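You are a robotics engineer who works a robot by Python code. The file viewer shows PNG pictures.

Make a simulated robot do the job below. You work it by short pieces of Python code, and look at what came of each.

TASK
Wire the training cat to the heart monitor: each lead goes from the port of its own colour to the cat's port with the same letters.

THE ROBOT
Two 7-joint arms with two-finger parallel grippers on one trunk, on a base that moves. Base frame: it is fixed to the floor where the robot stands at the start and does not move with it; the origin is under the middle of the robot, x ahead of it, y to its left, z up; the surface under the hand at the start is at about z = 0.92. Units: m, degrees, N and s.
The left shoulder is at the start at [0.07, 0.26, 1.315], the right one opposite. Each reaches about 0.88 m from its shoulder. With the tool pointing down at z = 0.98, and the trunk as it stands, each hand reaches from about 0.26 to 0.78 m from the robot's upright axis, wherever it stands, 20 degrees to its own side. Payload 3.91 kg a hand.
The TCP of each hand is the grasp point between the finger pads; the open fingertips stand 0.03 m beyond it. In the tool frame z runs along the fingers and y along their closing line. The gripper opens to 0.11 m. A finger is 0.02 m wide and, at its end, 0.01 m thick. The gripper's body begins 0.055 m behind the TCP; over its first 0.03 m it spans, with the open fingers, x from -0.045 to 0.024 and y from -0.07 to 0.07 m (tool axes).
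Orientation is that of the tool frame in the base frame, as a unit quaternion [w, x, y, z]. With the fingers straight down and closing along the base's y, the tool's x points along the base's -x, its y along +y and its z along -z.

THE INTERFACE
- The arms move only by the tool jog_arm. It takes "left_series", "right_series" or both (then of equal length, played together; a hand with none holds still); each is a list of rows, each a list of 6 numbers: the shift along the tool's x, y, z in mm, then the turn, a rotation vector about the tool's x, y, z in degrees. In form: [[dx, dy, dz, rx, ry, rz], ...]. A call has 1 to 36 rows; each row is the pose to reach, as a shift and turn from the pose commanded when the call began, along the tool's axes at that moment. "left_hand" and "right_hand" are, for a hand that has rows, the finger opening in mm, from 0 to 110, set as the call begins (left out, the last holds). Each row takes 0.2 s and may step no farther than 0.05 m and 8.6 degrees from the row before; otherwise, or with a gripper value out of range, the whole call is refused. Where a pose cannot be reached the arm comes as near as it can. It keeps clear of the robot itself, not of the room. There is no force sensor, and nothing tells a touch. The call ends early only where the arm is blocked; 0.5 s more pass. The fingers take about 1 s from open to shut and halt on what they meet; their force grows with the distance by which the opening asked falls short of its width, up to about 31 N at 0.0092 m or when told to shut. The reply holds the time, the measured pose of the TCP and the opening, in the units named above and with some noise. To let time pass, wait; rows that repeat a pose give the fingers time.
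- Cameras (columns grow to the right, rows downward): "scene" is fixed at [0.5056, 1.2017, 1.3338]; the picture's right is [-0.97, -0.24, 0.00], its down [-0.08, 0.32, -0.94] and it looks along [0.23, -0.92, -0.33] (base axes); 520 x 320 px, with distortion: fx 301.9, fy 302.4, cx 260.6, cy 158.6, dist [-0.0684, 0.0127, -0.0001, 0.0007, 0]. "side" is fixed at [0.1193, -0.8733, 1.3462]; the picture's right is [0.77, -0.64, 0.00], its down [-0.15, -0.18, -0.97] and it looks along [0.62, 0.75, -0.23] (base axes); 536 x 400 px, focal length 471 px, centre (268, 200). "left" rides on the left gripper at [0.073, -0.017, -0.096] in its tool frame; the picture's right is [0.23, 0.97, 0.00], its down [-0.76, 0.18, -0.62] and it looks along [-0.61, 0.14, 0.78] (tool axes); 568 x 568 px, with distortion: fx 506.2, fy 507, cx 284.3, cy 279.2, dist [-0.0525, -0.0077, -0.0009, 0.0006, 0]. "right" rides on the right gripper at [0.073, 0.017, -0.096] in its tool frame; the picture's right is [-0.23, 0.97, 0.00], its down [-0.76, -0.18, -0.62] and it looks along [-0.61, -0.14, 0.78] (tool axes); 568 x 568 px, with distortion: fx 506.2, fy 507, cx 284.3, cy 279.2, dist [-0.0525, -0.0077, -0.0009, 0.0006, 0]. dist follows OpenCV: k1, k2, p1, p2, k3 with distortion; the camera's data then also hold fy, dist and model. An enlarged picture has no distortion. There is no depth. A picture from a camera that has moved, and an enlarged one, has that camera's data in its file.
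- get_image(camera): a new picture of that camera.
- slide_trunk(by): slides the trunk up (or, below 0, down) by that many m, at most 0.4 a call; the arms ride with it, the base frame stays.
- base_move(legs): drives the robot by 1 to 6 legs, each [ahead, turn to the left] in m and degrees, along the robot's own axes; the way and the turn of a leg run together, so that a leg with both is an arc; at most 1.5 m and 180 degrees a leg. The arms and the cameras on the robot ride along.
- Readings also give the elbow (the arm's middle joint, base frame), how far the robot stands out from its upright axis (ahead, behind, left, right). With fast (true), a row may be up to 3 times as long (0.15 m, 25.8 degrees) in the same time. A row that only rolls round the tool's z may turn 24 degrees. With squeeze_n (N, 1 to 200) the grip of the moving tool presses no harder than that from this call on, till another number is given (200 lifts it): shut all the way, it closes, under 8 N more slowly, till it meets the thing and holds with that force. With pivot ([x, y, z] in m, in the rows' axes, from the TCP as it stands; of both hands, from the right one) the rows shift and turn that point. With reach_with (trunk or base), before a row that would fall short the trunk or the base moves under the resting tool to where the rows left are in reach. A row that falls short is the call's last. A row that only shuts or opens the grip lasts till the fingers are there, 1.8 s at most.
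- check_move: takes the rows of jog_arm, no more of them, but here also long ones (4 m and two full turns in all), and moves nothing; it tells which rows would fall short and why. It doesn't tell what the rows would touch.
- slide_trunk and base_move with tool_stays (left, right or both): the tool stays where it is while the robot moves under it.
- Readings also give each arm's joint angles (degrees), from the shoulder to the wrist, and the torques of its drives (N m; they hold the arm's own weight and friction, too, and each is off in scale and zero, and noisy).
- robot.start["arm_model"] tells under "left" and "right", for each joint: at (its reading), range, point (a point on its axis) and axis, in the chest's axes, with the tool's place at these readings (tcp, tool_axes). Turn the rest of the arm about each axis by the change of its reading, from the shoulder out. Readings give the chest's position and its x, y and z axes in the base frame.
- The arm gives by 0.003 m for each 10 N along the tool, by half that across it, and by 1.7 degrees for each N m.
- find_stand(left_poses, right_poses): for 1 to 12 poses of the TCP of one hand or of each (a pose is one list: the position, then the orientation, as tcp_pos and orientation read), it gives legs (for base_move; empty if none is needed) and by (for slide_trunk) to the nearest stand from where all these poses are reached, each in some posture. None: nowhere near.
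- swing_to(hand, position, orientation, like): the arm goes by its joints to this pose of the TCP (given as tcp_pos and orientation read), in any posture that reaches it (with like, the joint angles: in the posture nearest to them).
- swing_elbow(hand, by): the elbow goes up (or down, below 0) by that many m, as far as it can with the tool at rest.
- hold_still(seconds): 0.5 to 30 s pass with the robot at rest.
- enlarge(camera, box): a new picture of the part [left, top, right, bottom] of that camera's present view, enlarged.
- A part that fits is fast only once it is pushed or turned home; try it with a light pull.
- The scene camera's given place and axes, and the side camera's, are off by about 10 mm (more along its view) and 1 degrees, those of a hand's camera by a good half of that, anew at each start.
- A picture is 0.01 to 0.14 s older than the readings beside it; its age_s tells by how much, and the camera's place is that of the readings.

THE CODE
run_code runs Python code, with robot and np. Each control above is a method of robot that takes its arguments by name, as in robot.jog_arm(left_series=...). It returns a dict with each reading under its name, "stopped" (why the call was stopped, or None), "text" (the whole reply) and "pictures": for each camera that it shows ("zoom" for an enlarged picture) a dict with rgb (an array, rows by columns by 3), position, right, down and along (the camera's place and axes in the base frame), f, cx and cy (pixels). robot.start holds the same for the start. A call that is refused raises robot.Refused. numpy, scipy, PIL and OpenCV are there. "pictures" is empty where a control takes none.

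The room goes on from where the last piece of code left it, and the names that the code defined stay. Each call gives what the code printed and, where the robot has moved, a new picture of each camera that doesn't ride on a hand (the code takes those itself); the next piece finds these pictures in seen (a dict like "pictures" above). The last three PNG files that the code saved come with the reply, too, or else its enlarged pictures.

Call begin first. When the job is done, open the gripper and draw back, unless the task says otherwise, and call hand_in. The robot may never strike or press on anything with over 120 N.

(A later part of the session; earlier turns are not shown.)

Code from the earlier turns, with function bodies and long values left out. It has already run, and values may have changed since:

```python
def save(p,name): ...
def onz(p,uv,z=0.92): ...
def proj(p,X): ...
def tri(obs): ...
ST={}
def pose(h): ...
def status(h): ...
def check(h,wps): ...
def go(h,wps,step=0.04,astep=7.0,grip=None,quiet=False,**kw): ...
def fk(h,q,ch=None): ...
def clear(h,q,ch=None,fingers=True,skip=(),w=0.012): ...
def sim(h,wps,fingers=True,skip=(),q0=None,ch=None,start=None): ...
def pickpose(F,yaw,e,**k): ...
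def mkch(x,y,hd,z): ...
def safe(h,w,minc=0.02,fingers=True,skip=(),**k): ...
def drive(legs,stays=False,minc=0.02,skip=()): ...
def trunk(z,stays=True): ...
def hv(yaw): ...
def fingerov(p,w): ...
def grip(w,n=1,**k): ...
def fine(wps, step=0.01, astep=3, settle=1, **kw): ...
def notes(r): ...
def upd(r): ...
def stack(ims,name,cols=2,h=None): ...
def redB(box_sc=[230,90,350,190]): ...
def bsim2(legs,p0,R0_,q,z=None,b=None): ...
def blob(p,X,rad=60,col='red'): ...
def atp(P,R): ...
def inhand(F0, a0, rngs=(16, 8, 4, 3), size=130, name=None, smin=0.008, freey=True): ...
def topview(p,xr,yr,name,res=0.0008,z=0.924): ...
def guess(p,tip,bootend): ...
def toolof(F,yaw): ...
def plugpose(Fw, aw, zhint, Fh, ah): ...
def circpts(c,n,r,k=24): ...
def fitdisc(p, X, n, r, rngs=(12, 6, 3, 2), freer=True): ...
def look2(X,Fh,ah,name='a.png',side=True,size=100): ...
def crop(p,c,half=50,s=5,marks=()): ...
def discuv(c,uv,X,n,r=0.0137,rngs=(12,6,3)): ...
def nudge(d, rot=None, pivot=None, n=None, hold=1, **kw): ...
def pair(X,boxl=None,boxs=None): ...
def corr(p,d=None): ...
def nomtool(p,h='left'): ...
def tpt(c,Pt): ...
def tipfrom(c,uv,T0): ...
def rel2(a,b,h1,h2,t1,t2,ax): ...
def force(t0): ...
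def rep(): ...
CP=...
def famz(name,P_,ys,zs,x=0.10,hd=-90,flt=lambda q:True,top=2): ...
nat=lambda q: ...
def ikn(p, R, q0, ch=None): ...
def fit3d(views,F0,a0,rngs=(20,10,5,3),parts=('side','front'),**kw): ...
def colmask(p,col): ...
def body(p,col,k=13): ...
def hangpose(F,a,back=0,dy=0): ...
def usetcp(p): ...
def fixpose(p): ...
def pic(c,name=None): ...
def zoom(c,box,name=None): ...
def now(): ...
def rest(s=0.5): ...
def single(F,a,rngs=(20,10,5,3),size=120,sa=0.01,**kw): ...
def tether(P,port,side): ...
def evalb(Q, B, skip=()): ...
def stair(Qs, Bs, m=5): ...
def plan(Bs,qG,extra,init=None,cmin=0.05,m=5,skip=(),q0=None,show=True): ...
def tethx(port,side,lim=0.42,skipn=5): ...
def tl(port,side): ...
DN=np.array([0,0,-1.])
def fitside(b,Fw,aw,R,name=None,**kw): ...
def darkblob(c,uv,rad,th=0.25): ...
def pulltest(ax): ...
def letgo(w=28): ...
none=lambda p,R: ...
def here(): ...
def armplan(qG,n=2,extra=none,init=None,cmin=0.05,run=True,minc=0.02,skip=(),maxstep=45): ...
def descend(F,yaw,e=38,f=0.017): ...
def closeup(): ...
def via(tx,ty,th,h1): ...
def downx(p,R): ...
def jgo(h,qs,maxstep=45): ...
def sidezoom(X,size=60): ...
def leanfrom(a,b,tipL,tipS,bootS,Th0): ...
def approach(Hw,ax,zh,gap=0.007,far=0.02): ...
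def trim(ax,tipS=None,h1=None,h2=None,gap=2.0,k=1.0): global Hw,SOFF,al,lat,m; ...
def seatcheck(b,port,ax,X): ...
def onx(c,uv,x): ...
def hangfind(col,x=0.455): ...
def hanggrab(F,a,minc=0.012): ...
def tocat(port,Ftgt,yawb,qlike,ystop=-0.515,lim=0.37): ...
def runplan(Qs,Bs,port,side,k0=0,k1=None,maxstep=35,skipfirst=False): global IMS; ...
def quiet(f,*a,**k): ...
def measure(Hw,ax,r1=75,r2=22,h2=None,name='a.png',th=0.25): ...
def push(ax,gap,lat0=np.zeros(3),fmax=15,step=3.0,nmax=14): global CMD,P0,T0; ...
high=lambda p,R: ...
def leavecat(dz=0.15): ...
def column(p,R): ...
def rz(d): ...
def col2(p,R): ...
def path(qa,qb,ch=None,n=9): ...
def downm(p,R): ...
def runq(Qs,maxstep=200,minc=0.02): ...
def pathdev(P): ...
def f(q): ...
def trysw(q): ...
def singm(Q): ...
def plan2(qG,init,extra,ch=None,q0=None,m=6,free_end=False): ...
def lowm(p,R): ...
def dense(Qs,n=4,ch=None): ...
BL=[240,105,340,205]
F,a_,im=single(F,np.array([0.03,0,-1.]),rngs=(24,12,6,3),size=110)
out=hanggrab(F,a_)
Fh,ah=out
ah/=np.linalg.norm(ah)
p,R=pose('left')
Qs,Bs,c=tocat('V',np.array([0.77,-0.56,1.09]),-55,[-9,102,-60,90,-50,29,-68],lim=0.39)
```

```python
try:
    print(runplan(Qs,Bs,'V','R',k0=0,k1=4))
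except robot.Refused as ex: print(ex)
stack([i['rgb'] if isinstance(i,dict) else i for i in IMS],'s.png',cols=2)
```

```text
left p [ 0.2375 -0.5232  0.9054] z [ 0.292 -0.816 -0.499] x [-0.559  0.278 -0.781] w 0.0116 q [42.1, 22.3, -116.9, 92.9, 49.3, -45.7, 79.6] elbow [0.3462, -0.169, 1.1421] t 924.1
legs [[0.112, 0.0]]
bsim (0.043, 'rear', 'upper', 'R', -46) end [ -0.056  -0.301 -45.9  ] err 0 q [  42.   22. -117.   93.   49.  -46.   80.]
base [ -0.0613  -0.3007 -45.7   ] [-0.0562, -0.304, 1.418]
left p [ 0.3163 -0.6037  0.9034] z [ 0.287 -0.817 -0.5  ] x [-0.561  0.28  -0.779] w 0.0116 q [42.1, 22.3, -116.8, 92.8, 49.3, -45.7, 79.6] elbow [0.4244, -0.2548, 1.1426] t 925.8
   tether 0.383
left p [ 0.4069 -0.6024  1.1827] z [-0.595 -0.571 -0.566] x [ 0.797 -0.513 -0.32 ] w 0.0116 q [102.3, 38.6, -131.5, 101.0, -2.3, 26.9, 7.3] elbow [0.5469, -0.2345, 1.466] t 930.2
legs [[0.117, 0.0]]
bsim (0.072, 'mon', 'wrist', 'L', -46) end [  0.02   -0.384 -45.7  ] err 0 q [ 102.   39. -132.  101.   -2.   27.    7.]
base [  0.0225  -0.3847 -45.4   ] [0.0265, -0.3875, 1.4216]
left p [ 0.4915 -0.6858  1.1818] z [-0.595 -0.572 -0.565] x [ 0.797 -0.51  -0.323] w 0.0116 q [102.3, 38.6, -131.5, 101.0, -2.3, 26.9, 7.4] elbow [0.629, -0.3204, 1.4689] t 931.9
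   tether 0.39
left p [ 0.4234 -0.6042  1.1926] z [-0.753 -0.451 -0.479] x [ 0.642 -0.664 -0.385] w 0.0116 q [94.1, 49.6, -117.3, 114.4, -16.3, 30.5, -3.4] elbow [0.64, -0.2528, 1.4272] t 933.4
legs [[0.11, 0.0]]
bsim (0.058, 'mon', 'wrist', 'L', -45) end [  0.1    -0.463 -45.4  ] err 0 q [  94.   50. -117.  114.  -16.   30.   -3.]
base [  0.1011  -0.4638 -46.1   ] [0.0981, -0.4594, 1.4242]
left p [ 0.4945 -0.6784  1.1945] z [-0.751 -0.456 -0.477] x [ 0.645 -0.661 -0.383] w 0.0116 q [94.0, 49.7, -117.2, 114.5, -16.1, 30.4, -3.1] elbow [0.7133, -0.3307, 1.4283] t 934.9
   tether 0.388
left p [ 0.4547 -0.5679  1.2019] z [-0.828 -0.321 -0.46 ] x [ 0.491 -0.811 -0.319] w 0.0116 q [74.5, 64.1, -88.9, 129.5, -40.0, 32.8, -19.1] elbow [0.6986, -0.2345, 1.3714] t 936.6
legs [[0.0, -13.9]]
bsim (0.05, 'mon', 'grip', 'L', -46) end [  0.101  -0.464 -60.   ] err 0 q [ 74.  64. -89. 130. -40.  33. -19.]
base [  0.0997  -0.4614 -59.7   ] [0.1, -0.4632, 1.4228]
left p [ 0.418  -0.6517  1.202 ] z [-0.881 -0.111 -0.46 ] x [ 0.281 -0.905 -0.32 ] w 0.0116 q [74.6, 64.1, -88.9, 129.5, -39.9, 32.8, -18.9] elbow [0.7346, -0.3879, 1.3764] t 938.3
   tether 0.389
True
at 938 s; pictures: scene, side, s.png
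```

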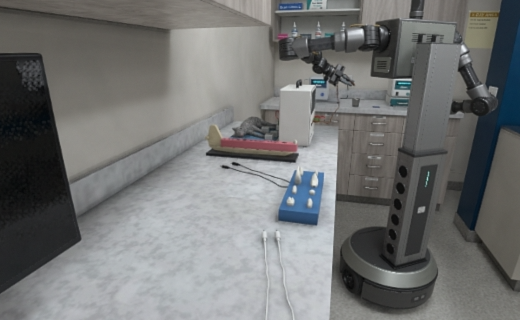

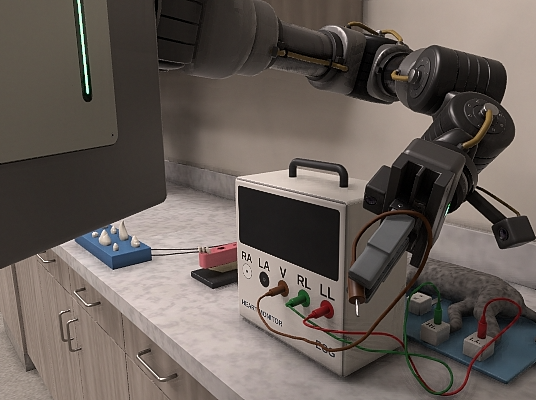

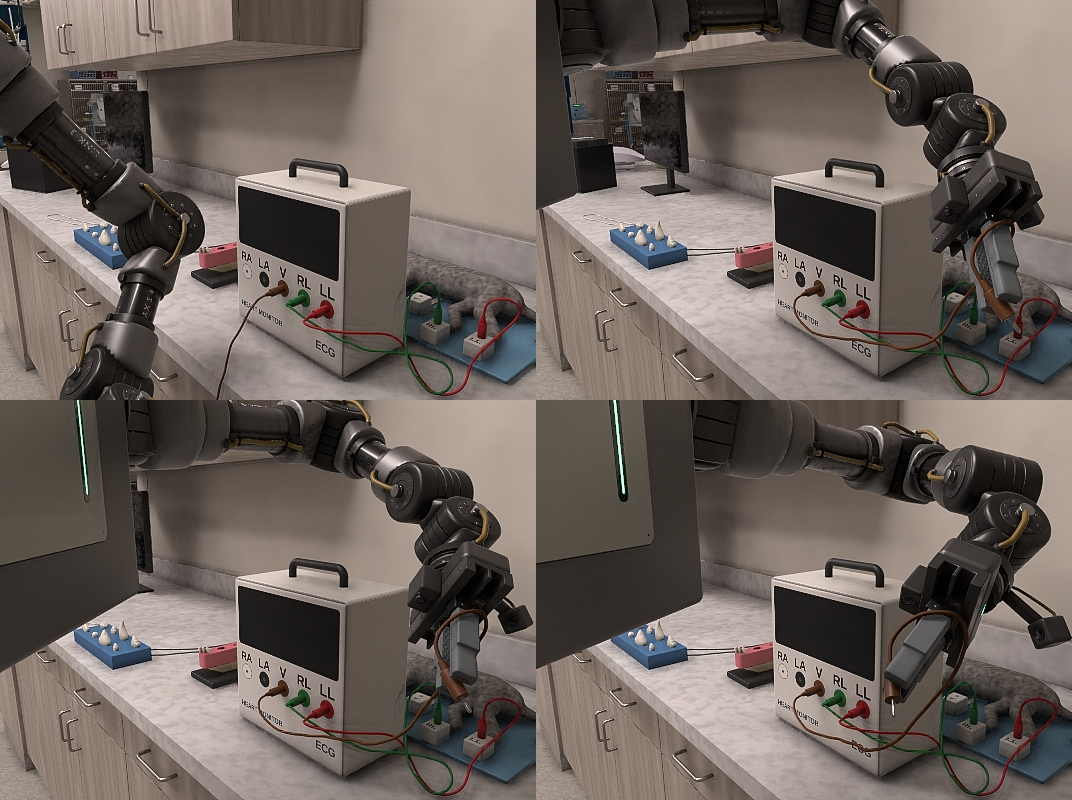

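```python
try:
    print(runplan(Qs,Bs,'V','R',k0=4))
except robot.Refused as ex: print(ex)
stack([i['rgb'] if isinstance(i,dict) else i for i in IMS][-3:],'s.png',cols=3)
status('left')
```

```text
left p [ 0.461  -0.5705  1.1873] z [-0.878 -0.126 -0.461] x [ 0.246 -0.946 -0.209] w 0.0116 q [53.9, 77.8, -68.9, 131.8, -49.7, 38.6, -38.6] elbow [0.7213, -0.2895, 1.3684] t 939.7
legs [[0.0, -15.3]]
bsim (0.047, 'mon', 'grip', 'L', -60) end [  0.1    -0.462 -75.   ] err 0 q [ 54.  78. -69. 132. -50.  39. -39.]
base [  0.1021  -0.4617 -74.9   ] [0.101, -0.4634, 1.4229]
left p [ 0.421  -0.6625  1.1879] z [-0.88   0.103 -0.464] x [-0.01  -0.98  -0.199] w 0.0116 q [53.9, 77.9, -68.9, 131.9, -49.6, 38.4, -38.9] elbow [0.7435, -0.4578, 1.369] t 941.2
   tether 0.391
left p [ 0.6065 -0.5402  1.2337] z [-0.627 -0.024 -0.779] x [ 0.334 -0.911 -0.241] w 0.0116 q [35.4, 114.7, -52.7, 126.9, -59.3, 45.9, -56.1] elbow [0.6935, -0.3073, 1.5447] t 944.5
legs [[0.0, -15.1]]
bsim (0.049, 'mon', 'grip', 'L', -75) end [  0.102  -0.462 -90.   ] err 0 q [ 35. 115. -53. 127. -59.  46. -56.]
base [  0.0986  -0.4601 -89.8   ] [0.1014, -0.4625, 1.4229]
left p [ 0.5685 -0.6689  1.2327] z [-0.613  0.138 -0.778] x [ 0.09  -0.966 -0.242] w 0.0116 q [35.6, 115.0, -53.0, 127.0, -59.1, 45.9, -55.6] elbow [0.7123, -0.4685, 1.5455] t 946.1
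   tether 0.393
left p [ 0.7773 -0.5717  1.1304] z [-0.291  0.425 -0.857] x [ 0.493 -0.701 -0.515] w 0.0116 q [-7.8, 111.4, -51.5, 92.1, -59.6, 36.1, -65.1] elbow [0.7195, -0.5662, 1.535] t 949.2
   tether 0.376
True
left p [ 0.7773 -0.5717  1.1304] z [-0.291  0.425 -0.857] x [ 0.493 -0.701 -0.515] w 0.0116 q [-7.8, 111.4, -51.5, 92.1, -59.6, 36.1, -65.1] elbow [0.7195, -0.5662, 1.535] t 949.2
at 949 s; pictures: scene, side, s.png
```

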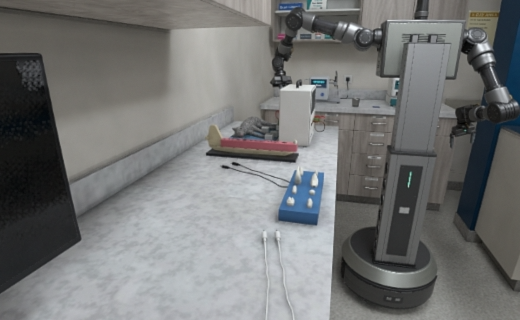

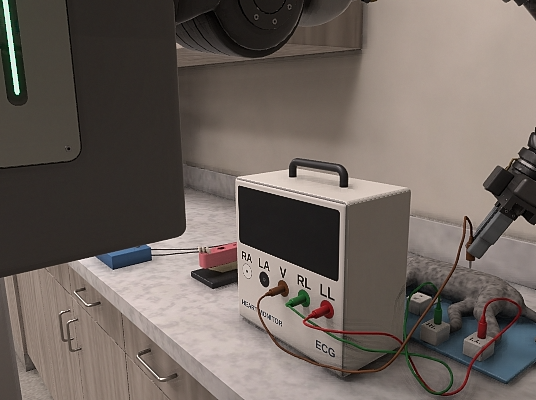

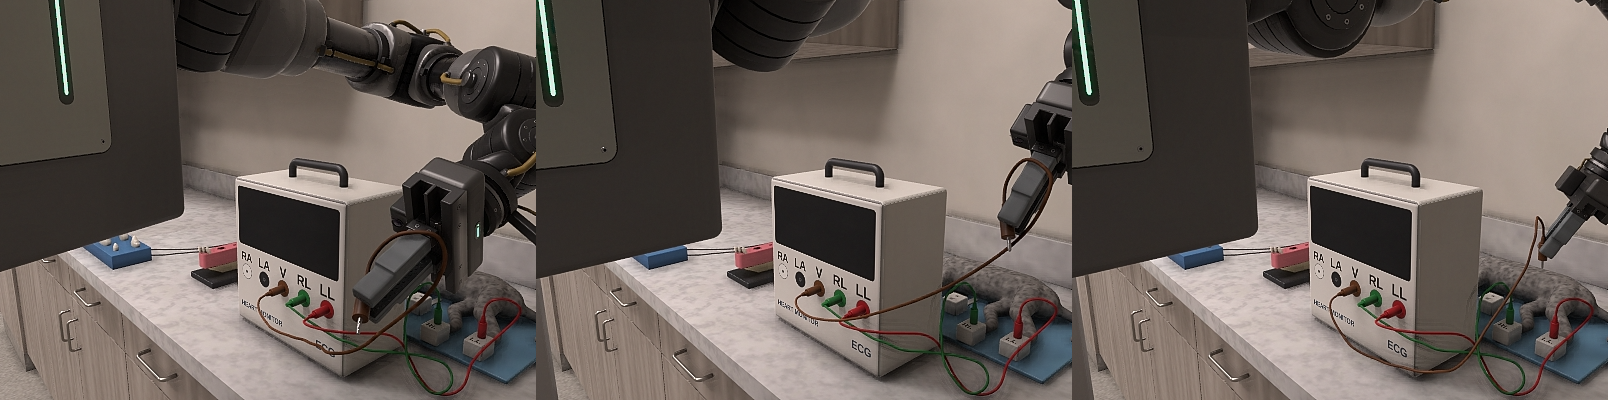

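```python
def catP(k,yb,dz): return plugpose(CP[k]+np.array([0,0,dz]),DN,-hv(np.radians(yb)),Fh,ah)
for by in (-0.46,-0.52,-0.57):
    for yb in (-45,-60):
        ch=mkch(0.10,by,-90,1.42); q=ikn(*catP('V',yb,0.0),[-7,93,-109,62,6,52,-47],ch)
        print(by,yb,np.round(q),np.round(np.linalg.norm(fk('left',q,ch)[0]-catP('V',yb,0)[0]),4),clear('left',q,ch),np.round(singm(q),2))
a=zoom('left',BL); b=zoom('side',sidezoom(tpt(a,Fh),72))
save(a,'a.png'); save(b,'b.png')
```

```text
-0.46 -45 [  15.   81. -100.   36.  -55.   58.  -87.] 0.0 (0.006, 'legs', 'grip') [[1.   0.86 1.02]]
-0.46 -60 [  1.  86. -75.  48. -59.  39. -98.] 0.0 (0.002, 'redc', 'grip') [[0.97 0.63 0.81]]
-0.52 -45 [  -0.   87. -106.   49.  -12.   59.  -56.] 0.0 (0.006, 'legs', 'grip') [[0.96 0.86 1.3 ]]
-0.52 -60 [ -3.  89. -92.  57. -31.  45. -80.] 0.0 (0.002, 'redc', 'grip') [[1.   0.7  1.11]]
-0.57 -45 [ -26.   82. -100.   42.   25.   60.  -31.] 0.0 (0.006, 'legs', 'grip') [[0.99 0.87 1.25]]
-0.57 -60 [  -7.   88. -106.   57.   -7.   46.  -67.] 0.0 (0.002, 'redc', 'grip') [[0.96 0.73 1.23]]
at 950 s; pictures: a.png, b.png
```

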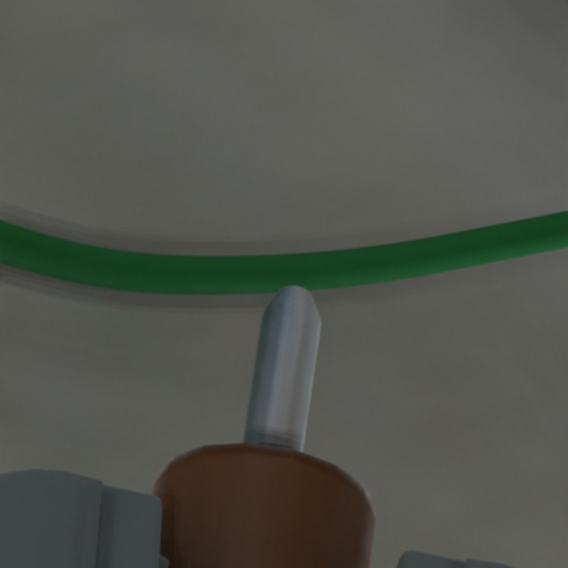

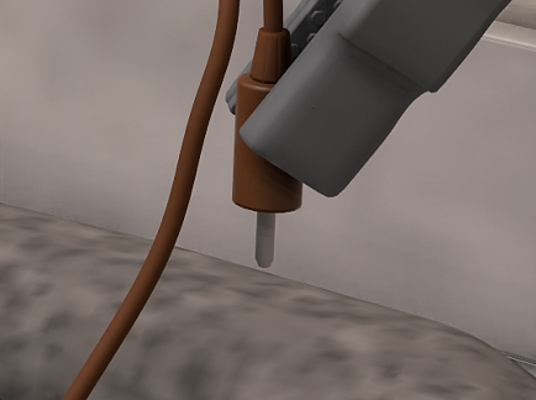

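```python
Th,ah,SOFF=leanfrom(a,b,(294,295),(263.5,266),(273,31),Fh+ah*0.014)
Fh=Th-ah*0.014; SOFF=SOFF*72/60; print(Th,ah,SOFF)
print(drive([[0.07,0]],stays=True))
ZHc=-hv(np.radians(-47))
W=[plugpose(np.array([0.83,-0.50,1.09]),DN,ZHc,Fh,ah),plugpose(CP['V']+np.array([0,0,0.10]),DN,ZHc,Fh,ah)]
sim('left',W); check('left',W)
```

```text
Th [12.8  0.  51.6] triangulated [13.   0.1 51.6] skew 0.16
length 49.6 angle 33.2
[0.0128 0.     0.0516] [0.5477 0.     0.8367] [1.5643 1.4842]
legs [[0.07, 0.0]]
bsim (0.064, 'redc', 'grip', 'L', -90) end [  0.099  -0.53  -89.7  ] err 0.0 q [ -1. 115. -69.  97. -49.  34. -66.]
base [  0.0987  -0.5327 -90.    ] [0.0999, -0.5314, 1.4246]
left p [ 0.7776 -0.5718  1.1306] z [-0.292  0.424 -0.857] x [ 0.493 -0.702 -0.515] w 0.0116 q [0.1, 114.7, -70.5, 96.7, -48.7, 34.3, -66.3] elbow [0.7143, -0.6131, 1.554] t 952.0
True
sim: clear (0.043, 'redc', 'grip') err 0.0 margin 35 q [   1.   99. -102.   59.  -30.   58.  -74.]
every row is in reach
at 952 s; pictures: scene, side
```

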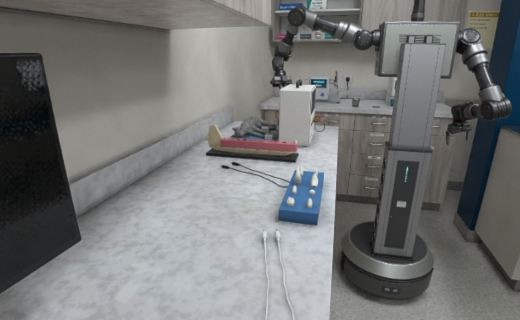

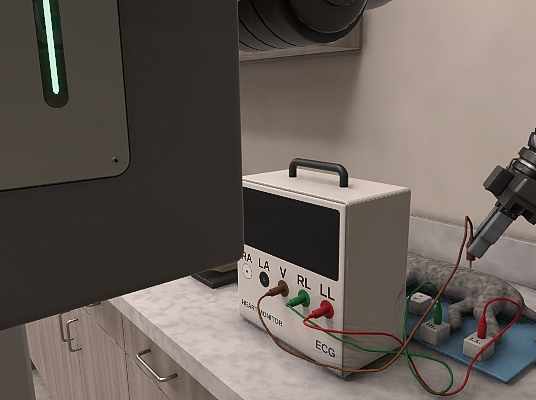

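```python
W=[plugpose(np.array([0.83,-0.50,1.075]),DN,ZHc,Fh,ah)]
print(safe('left',W,minc=0.015,step=0.015))
zoom('side',[240,200,536,400],'b.png'); pic('left','l.png')
```

```text
sim: clear (0.045, 'redc', 'grip') err 0.0 margin 36 q [ -4. 106. -80.  74. -45.  49. -73.]
left p [ 0.8431 -0.5136  1.1122] z [-0.372  0.404 -0.836] x [ 0.571 -0.61  -0.549] w 0.0116 q [-4.2, 106.2, -79.9, 73.5, -45.3, 49.5, -73.7] elbow [0.7328, -0.6116, 1.5008] t 954.3
True
at 954 s; pictures: scene, side, b.png, l.png
```

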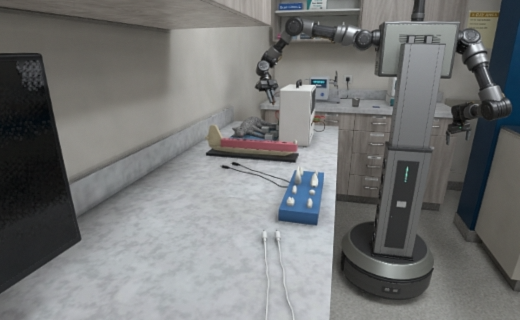

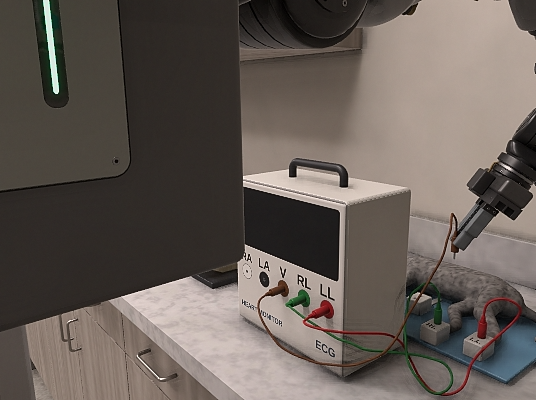

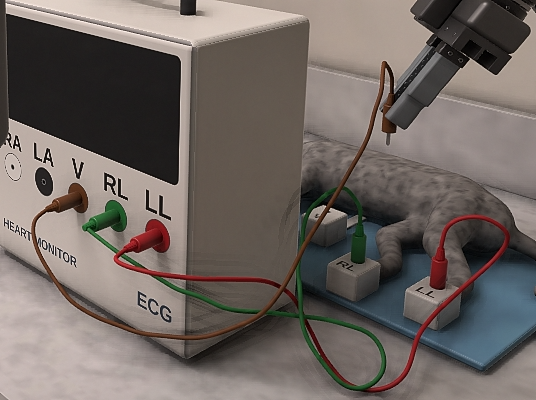

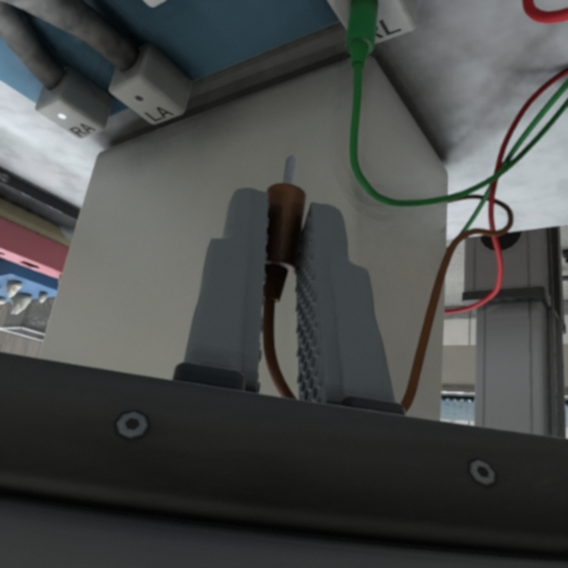

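```python
W=[plugpose(CP['V']+np.array([-0.005,-0.01,0.085]),DN,ZHc,Fh,ah),plugpose(CP['V']+np.array([0,0,0.045]),DN,ZHc,Fh,ah)]
print(safe('left',W,minc=0.005,step=0.012))
rest(1)
zoom('side',[240,200,536,400],'b.png'); a=pic('left','l.png'); b=zoom('side',sidezoom(CP['V'],60),'c.png')
print(proj(corr(a),CP['V']),proj(corr(b),CP['V']))
```

```text
sim: clear (0.026, 'redc', 'grip') err 0.0 margin 44 q [  -2.   91. -102.   53.  -22.   59.  -66.]
left p [ 0.8826 -0.4406  1.0343] z [-0.372  0.404 -0.836] x [ 0.571 -0.61  -0.549] w 0.0116 q [-0.5, 90.7, -102.7, 52.1, -22.9, 59.0, -67.2] elbow [0.7381, -0.5956, 1.3994] t 957.0
True
[[300.923   91.3392]] [[266.4995 202.3993]]
at 958 s; pictures: scene, side, b.png, l.png, c.png
```

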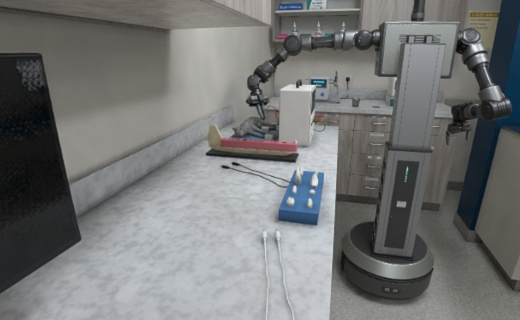

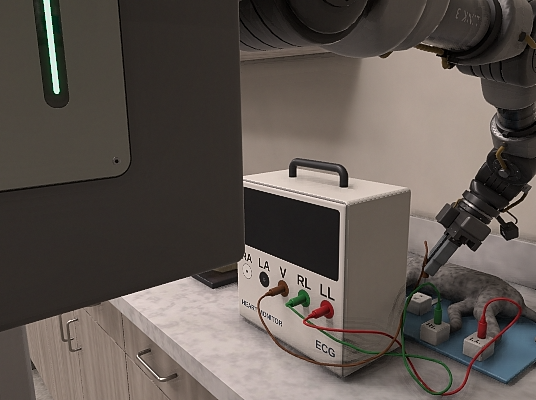

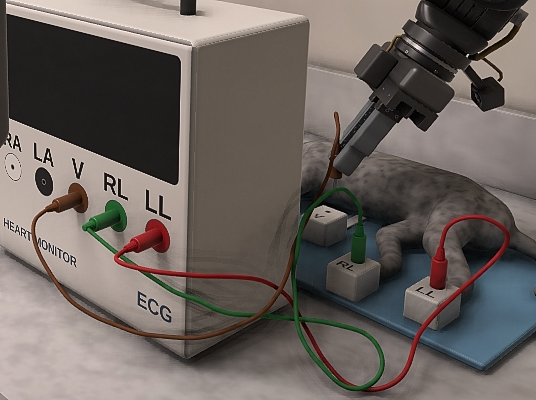

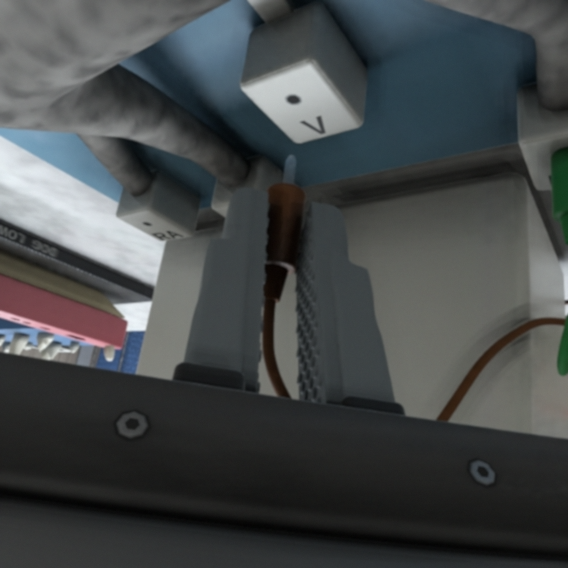

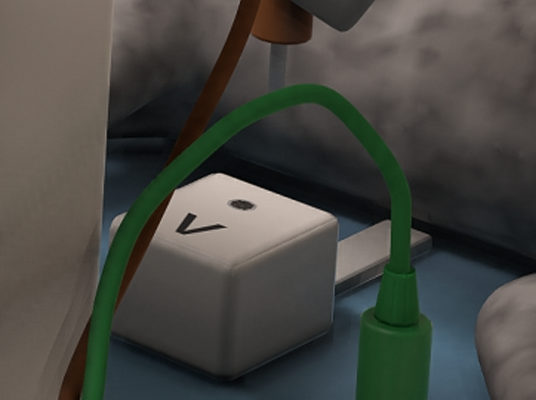

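```python
X=tri([(corr(a),(293,99.5)),(corr(b),(241,205))]); print(X)
X=X[0] if isinstance(X,tuple) else X
print(onz(corr(a),(293,99.5),0.9565))
CP['V']=np.array(X); Hw=CP['V']; BS=sidezoom(Hw)
print(approach(Hw,DN,ZHc))
m,(al,lat)=measure(Hw,DN)
print(al,lat)
```

```text
(array([ 0.8663, -0.4211,  0.9552]), [0.0006685849033303926, 0.0006685849033304375])
[ 0.8671 -0.4213  0.9565]
sim: clear (0.016, 'cat', 'grip') err 0.0 margin 42 q [  -5.   84. -103.   46.  -14.   60.  -60.]
fine err mm [0.4 0.5 0.8] deg [ 0.28 -0.02  0.07] w 0.0116
True
own tip [294. 295.] hole [305.7 203.8] | side tip [269.9 167.8] hole [268.5 204.3]
hole-tip: along 7.47 lateral [-0.61  0.07  0.  ] skew 1.05 0.21
7.469374281068641 [-0.6098  0.0705  0.    ]
at 961 s; pictures: scene, side, a.png
```

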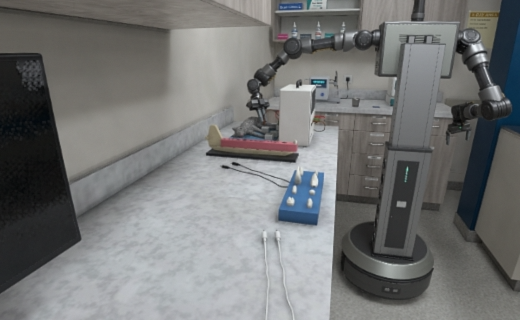

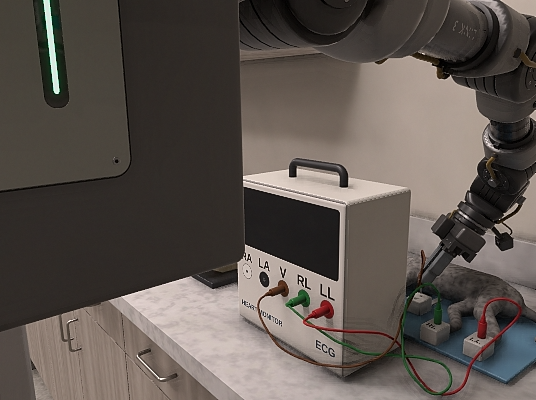

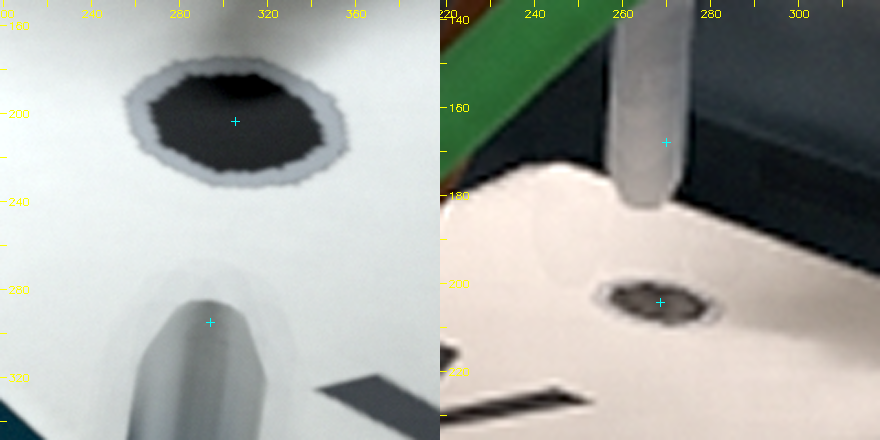

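```python
print(rel2(m[0],m[1],m[2],m[3],np.array([292.,293.]),np.array([265,181.5]),DN))
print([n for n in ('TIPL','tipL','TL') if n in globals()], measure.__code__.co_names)
trim(DN,tipS=(265,181.5))
```

```text
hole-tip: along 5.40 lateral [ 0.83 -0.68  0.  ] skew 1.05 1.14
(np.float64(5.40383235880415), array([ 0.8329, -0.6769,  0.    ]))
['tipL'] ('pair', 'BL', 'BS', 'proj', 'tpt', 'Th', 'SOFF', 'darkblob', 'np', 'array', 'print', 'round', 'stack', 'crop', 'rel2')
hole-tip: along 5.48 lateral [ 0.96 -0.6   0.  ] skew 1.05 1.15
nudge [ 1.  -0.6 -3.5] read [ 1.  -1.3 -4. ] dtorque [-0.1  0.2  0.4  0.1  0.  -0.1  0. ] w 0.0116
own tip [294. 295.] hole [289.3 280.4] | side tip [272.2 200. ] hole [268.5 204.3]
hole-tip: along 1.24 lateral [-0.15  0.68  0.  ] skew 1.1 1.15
at 962 s; pictures: scene, side, a.png
```

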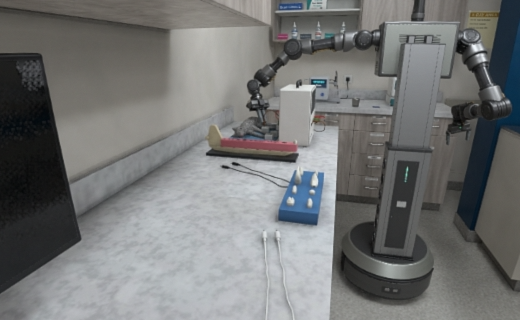

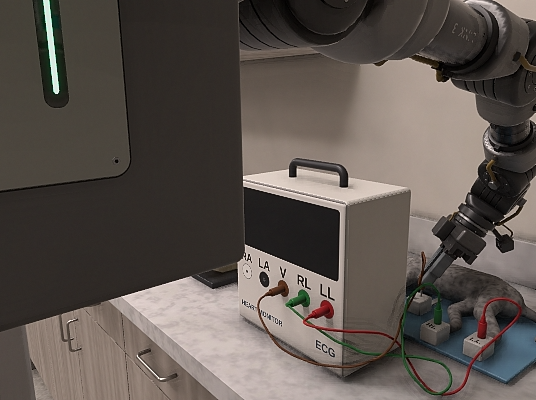

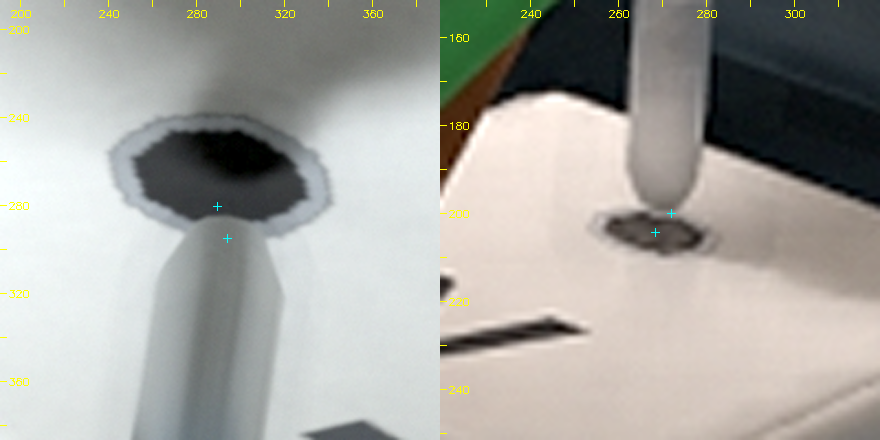

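```python
REFV=dict(pic=m[0],hole=(291,267.5),tip=(291.5,293),Th=Th.copy(),ah=ah.copy())
al,lat=rel2(m[0],m[1],np.array([291,267.5]),np.array([268.3,204.2]),np.array([291.5,293]),np.array([270.3,198.5]),DN)
ok=push(DN,al,lat); print(ok)
if ok: print(pulltest(DN))
a,b=pair(Hw,[200,100,400,300],sidezoom(Hw,70))
stack([a['rgb'],b['rgb']],'a.png')
```

```text
hole-tip: along 1.64 lateral [0.11 0.35 0.  ] skew 0.76 0.92
-0.7mm/1N 0.8mm/2N 5.7mm/3N 7.4mm/5N 8.4mm/7N 12.1mm/6N 13.7mm/6N 13.6mm/12N lat [-0.6 -1.   0. ] w 0.0116 elbow [0.7359, -0.5893, 1.351] True
True
back 5.2 moved 0.1 F 3.8
back 7.9 moved 0.1 F 1.1
back 9.4 moved 0.1 F -2.6
True
at 973 s; pictures: scene, side, a.png
```

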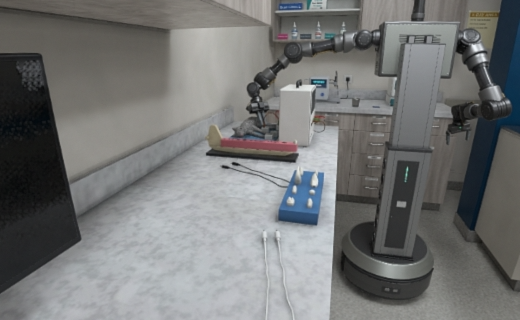

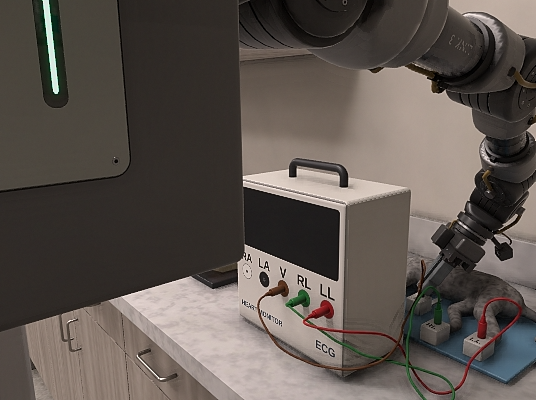

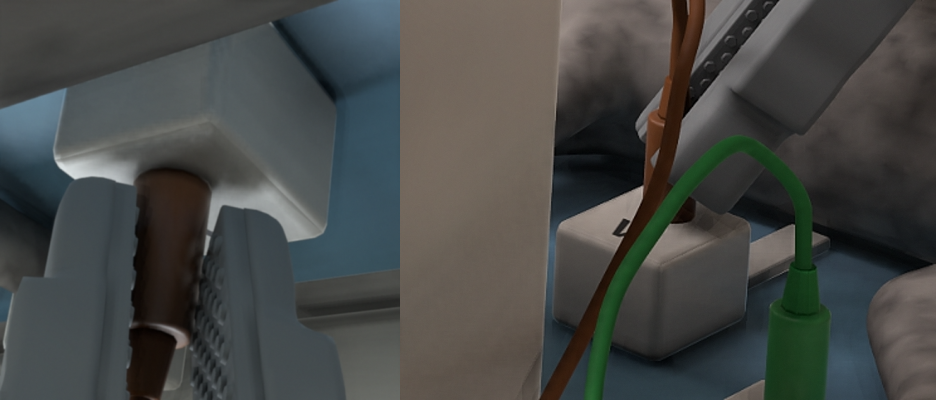

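```python
letgo()
status('left'); print(clear('left',np.array(ST['left_joint angles'])))
a=pic('left','l.png'); b=zoom('side',[340,220,536,366],'b.png')
```

```text
left p [ 0.9153 -0.4743  1.0099] z [-0.384  0.405 -0.83 ] x [ 0.571 -0.603 -0.558] w 0.0271 q [6.8, 77.8, -116.5, 25.9, -17.5, 75.9, -61.1] elbow [0.7246, -0.6042, 1.3174] t 978.3
(-0.001, 'cat', 'grip')
at 978 s; pictures: scene, side, l.png, b.png
```

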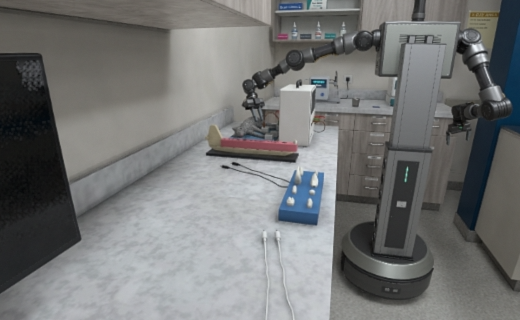

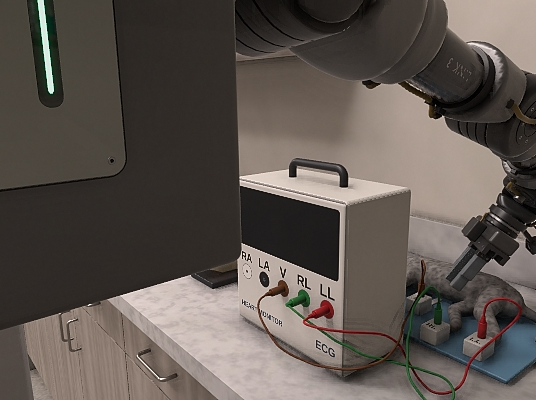

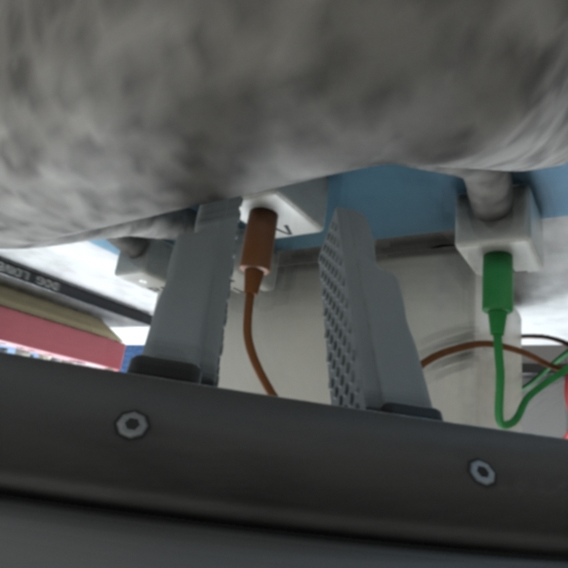

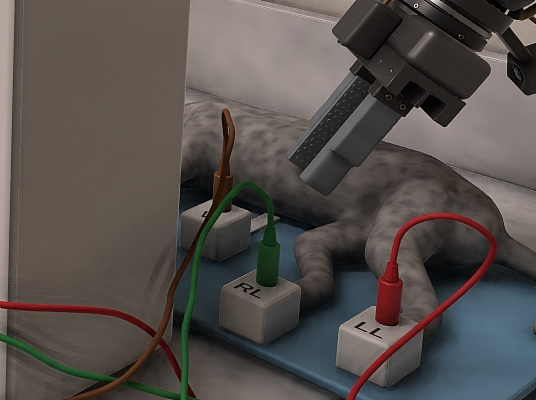

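```python
p,R=pose('left')
W=[(p+np.array([-0.005,0.005,0.05]),R),(p+np.array([-0.03,0.0,0.12]),R)]
sim('left',W,skip=('cat',)); go('left',W,step=0.02)
a=corr(pic('left','l.png'))
print(proj(a,CP['LA']),proj(a,CP['RA']))
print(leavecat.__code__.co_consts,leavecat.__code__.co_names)
```

```text
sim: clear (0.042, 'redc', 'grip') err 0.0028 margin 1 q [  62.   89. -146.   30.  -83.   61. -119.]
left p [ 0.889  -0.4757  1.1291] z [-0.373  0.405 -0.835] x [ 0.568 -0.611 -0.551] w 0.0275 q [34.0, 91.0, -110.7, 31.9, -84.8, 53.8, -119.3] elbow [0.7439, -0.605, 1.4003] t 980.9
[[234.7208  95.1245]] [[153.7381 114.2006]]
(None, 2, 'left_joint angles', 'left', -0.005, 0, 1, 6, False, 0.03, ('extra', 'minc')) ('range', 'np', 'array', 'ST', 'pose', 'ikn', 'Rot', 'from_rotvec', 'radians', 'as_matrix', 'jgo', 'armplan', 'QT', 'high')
at 981 s; pictures: scene, side, l.png
```

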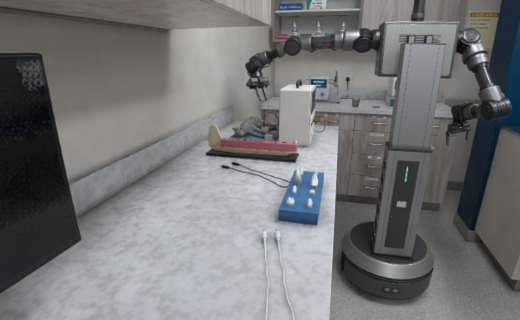

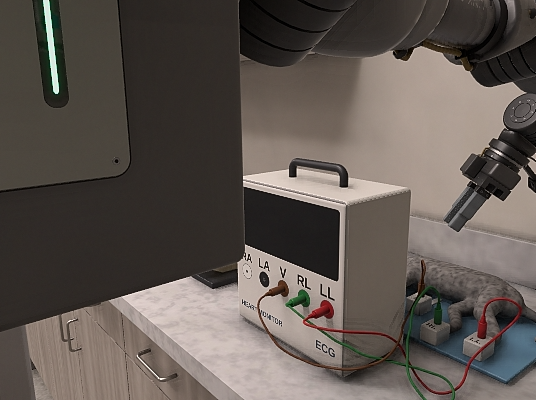

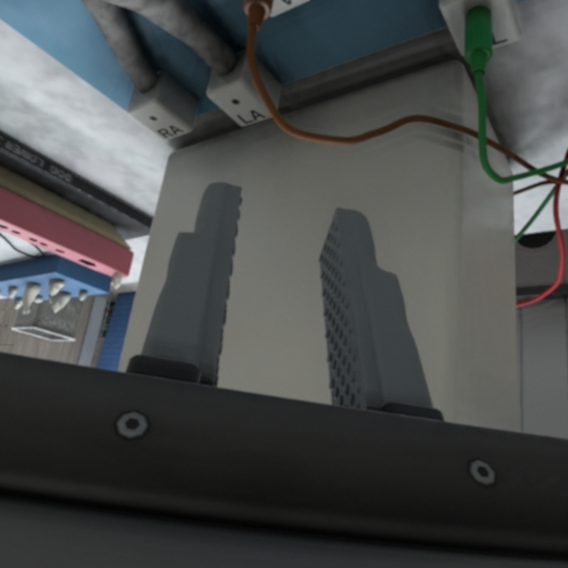

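```python
z=corr(zoom('left',[120,40,290,210],'z.png'))
for k in ('LA','RA'):
    u=proj(z,CP[k])[0]; h=darkblob(z,u+np.array([3,21]),14); print(k,u,h,onz(z,h,0.9565),CP[k])
try: leavecat(0.05)
except robot.Refused as ex: print(ex)
status('left')
```

```text
Traceback (most recent call last):
  File "code205", line 3, in <module>
    u=proj(z,CP[k])[0]; h=darkblob(z,u+np.array([3,21]),14); print(k,u,h,onz(z,h,0.9565),CP[k])
                                                                         ~~~^^^^^^^^^^^^
  File "code3", line 20, in onz
    o,v=ray(p,uv); return o+v*(z-o[2])/v[2]
        ~~~^^^^^^
  File "code3", line 17, in ray
    x=cv2.undistortPoints(np.array(uv,float).reshape(1,1,2),K,d).ravel()
                          ~~~~~~~~^^^^^^^^^^
ValueError: setting an array element with a sequence. The requested array has an inhomogeneous shape after 1 dimensions. The detected shape was (2,) + inhomogeneous part.
at 981 s; pictures: z.png
```

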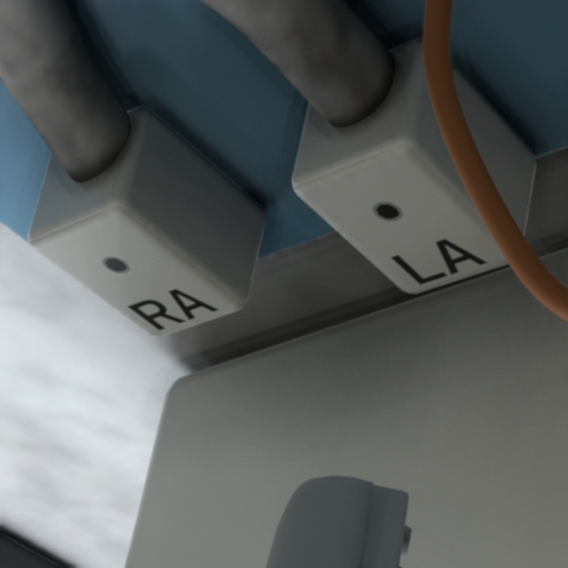

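```python
for k,h in (('LA',(387,211.5)),('RA',(116,265))):
    print(k,onz(z,h,0.9565),onz(z,h,0.9552),CP[k]); CP[k]=onz(z,h,0.956)
try: leavecat(0.05)
except robot.Refused as ex: print(ex)
status('left')
```

```text
LA [ 0.7981 -0.3414  0.9565] [ 0.7969 -0.3401  0.9552] [ 0.803 -0.345  0.956]
RA [ 0.8122 -0.2733  0.9565] [ 0.8111 -0.2715  0.9552] [ 0.815 -0.277  0.956]
left p [ 0.8839 -0.4757  1.1537] z [-0.312  0.338 -0.888] x [ 0.603 -0.651 -0.46 ] w 0.0275 q [33.3, 106.5, -99.0, 56.7, -72.6, 43.7, -101.7] elbow [0.736, -0.5565, 1.4876] t 982.5
left p [ 0.8792 -0.476   1.1793] z [-0.247  0.269 -0.931] x [ 0.63  -0.685 -0.365] w 0.0275 q [37.1, 115.3, -96.7, 67.2, -68.5, 39.2, -96.2] elbow [0.7138, -0.5181, 1.5298] t 983.5
cost 1.33 clear 0.073 redc self 0.228
    [ 37. 115. -97.  67. -68.  39. -96.] [ 0.88 -0.48  1.18]
    [ 60. 107. -77.  78. -51.  21. -74.] [ 0.9  -0.82  1.18]
    [ 74.  65. -82.  91. -33.  -4. -52.] [ 0.52 -1.19  1.18]
    [ 88.  22. -88. 105. -15. -30. -30.] [ 0.02 -1.14  1.36]
left p [ 0.0237 -1.1446  1.3579] z [-0.778 -0.593 -0.209] x [ 0.396 -0.72   0.57 ] w 0.0275 q [87.2, 22.1, -86.9, 105.2, -15.6, -30.1, -30.8] elbow [0.4721, -0.9649, 1.4088] t 989.2
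left p [ 0.0237 -1.1446  1.3579] z [-0.778 -0.593 -0.209] x [ 0.396 -0.72   0.57 ] w 0.0275 q [87.2, 22.1, -86.9, 105.2, -15.6, -30.1, -30.8] elbow [0.4721, -0.9649, 1.4088] t 989.2
at 989 s; pictures: scene, side
```

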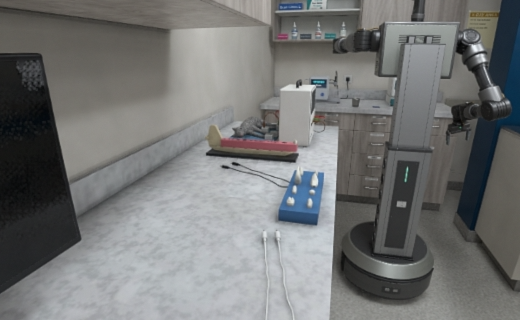

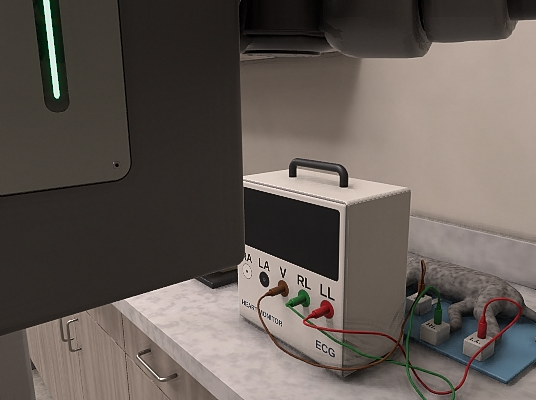

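```python
print(quiet(drive,[[-0.345,0],[0,30],[-0.26,0],[0,22]]))
print(here())
z=zoom('scene',[205,140,305,200],'z.png')
b=zoom('side',[240,200,536,400],'b.png')
```

```text
left p [ 0.4079 -0.3946  1.3591] z [ 0.005 -0.977 -0.211] x [ 0.817 -0.118  0.565] w 0.0275 q [87.2, 22.2, -86.7, 105.2, -16.0, -30.2, -30.4] elbow [0.5358, 0.0735, 1.4077] t 996.0
base [ -0.0345   0.0332 -37.    ]
True
[np.float64(-0.0345), np.float64(0.0332), np.float64(-37.0), 1.4223]
at 996 s; pictures: scene, side, z.png, b.png
```

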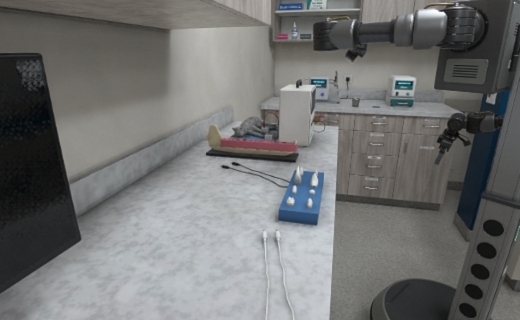

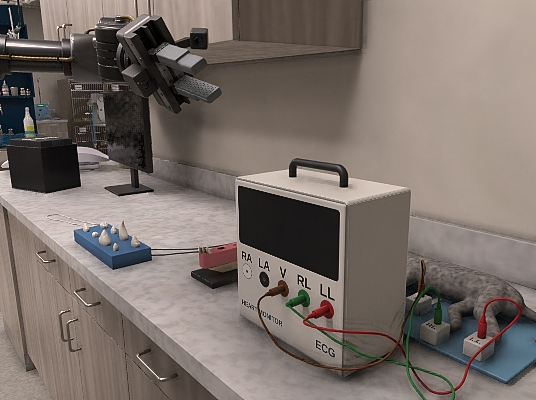

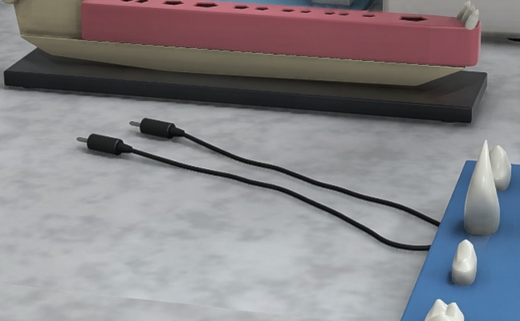

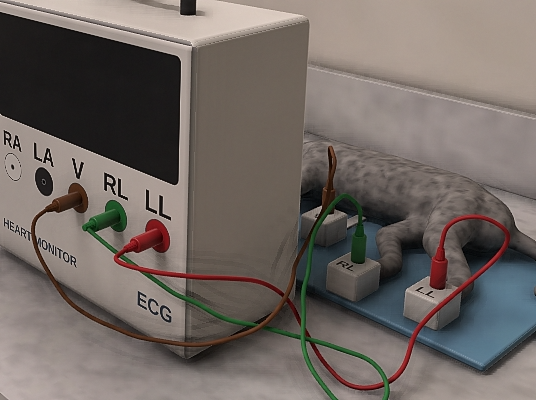

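```python
print(guess(z,(77,140),(133,150)), guess(z,(130,123),(185,134)))
for F0,yw in ((np.array([0.90,0.147,0.9263]),-15),(np.array([0.88,0.105,0.9263]),-15)):
    for fw in (0.0,0.08,0.14):
        bx,by=-0.0345+fw*np.cos(np.radians(37)),0.0332-fw*np.sin(np.radians(37))
        for zt in (1.32,1.42):
            ch=mkch(bx,by,-37,zt); P_=pickpose(F0,yw,40)
            q=ikn(*P_,[70,68,-112,63,3,8,-82],ch)
            print(F0[:2],fw,zt,np.round(q),np.round(np.linalg.norm(fk('left',q,ch)[0]-P_[0]),4),clear('left',q,ch,fingers=False),singm(q).round(2))
```

```text
(array([0.9048, 0.1931, 0.926 ]), np.float64(-11.464767149917206)) (array([0.8792, 0.1499, 0.926 ]), np.float64(-14.974025392615987))
[0.9   0.147] 0.0 1.32 [  73.   62. -108.   68.  -12.  -20.  -66.] 0.0 (0.026, 'counter', 'grip') [[1.06 0.58 1.04]]
[0.9   0.147] 0.0 1.42 [  59.   51. -108.   49.   -1.  -13.  -64.] 0.0 (0.026, 'counter', 'grip') [[1.14 0.67 1.03]]
[0.9   0.147] 0.08 1.32 [  72.   74. -110.   86.   -7.  -27.  -68.] 0.0 (0.026, 'counter', 'grip') [[0.98 0.54 1.09]]
[0.9   0.147] 0.08 1.42 [  57.   63. -110.   70.    6.  -23.  -67.] 0.0 (0.026, 'counter', 'grip') [[1.04 0.6  1.07]]
[0.9   0.147] 0.14 1.32 [  70.   81. -112.   95.   -1.  -30.  -72.] 0.0 (0.026, 'counter', 'grip') [[0.94 0.53 1.12]]
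[0.9   0.147] 0.14 1.42 [  55.   70. -113.   80.   13.  -27.  -70.] 0.0 (0.026, 'counter', 'grip') [[0.98 0.57 1.08]]
[0.88  0.105] 0.0 1.32 [  74.   60. -107.   73.  -14.  -27.  -64.] 0.0 (0.026, 'counter', 'grip') [[1.08 0.67 1.07]]
[0.88  0.105] 0.0 1.42 [  61.   50. -108.   56.   -3.  -21.  -64.] 0.0 (0.026, 'counter', 'grip') [[1.15 0.73 1.06]]
[0.88  0.105] 0.08 1.32 [  72.   71. -110.   91.   -9.  -34.  -66.] 0.0 (0.026, 'counter', 'grip') [[1.   0.65 1.14]]
[0.88  0.105] 0.08 1.42 [  59.   61. -110.   75.    5.  -30.  -67.] 0.0 (0.026, 'counter', 'grip') [[1.05 0.69 1.12]]
[0.88  0.105] 0.14 1.32 [  70.   79. -112.  101.   -3.  -38.  -70.] 0.0 (0.026, 'counter', 'grip') [[0.95 0.65 1.17]]
[0.88  0.105] 0.14 1.42 [  56.   68. -113.   86.   12.  -34.  -70.] 0.0 (0.026, 'counter', 'grip') [[1.   0.68 1.13]]
at 996 s; pictures: none, as the robot has not moved
```

```python
trunk(1.35,stays=False)
F0=np.array([0.90,0.147,0.9263]); P_=pickpose(F0,-13,40)
qG=ikn(P_[0]+np.array([-0.03,0.005,0.07]),P_[1],[73,62,-108,68,-12,-20,-66]); print(qG)
try: armplan(qG,2,extra=lambda p,R: np.maximum(0,1.01-p[:,2])/0.01,minc=0.03)
except robot.Refused as ex: print(ex)
grip(34)
a=pic('left','l.png')
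```

```text
chest [-0.0353, 0.0356, 1.3509]
left p [ 0.4073 -0.3933  1.2871] z [ 0.005 -0.977 -0.214] x [ 0.816 -0.12   0.566] w 0.0275 q [87.2, 22.2, -86.6, 105.3, -16.1, -30.1, -30.3] elbow [0.5358, 0.0712, 1.3342] t 997.5
[  77.7329   68.3132 -106.7504   81.7529  -18.1812  -28.6817  -63.6347]
cost 1.45 clear 0.034 mon self 0.232
    [ 87.  22. -87. 105. -16. -30. -30.] [ 0.41 -0.39  1.29]
    [  86.   41. -110.  125.   18.  -25.  -87.] [ 0.41 -0.26  1.23]
    [  89.   66. -112.  127.   15.  -22.  -91.] [ 0.55 -0.12  1.23]
    [  78.   68. -107.   82.  -18.  -29.  -64.] [0.84 0.16 1.02]
left p [0.8385 0.1576 1.015 ] z [ 0.746 -0.169 -0.644] x [ 0.629 -0.141  0.765] w 0.0275 q [75.0, 68.6, -102.3, 81.8, -19.2, -29.2, -64.8] elbow [0.5121, 0.3768, 1.2992] t 1003.6
at 1004 s; pictures: scene, side, l.png
```

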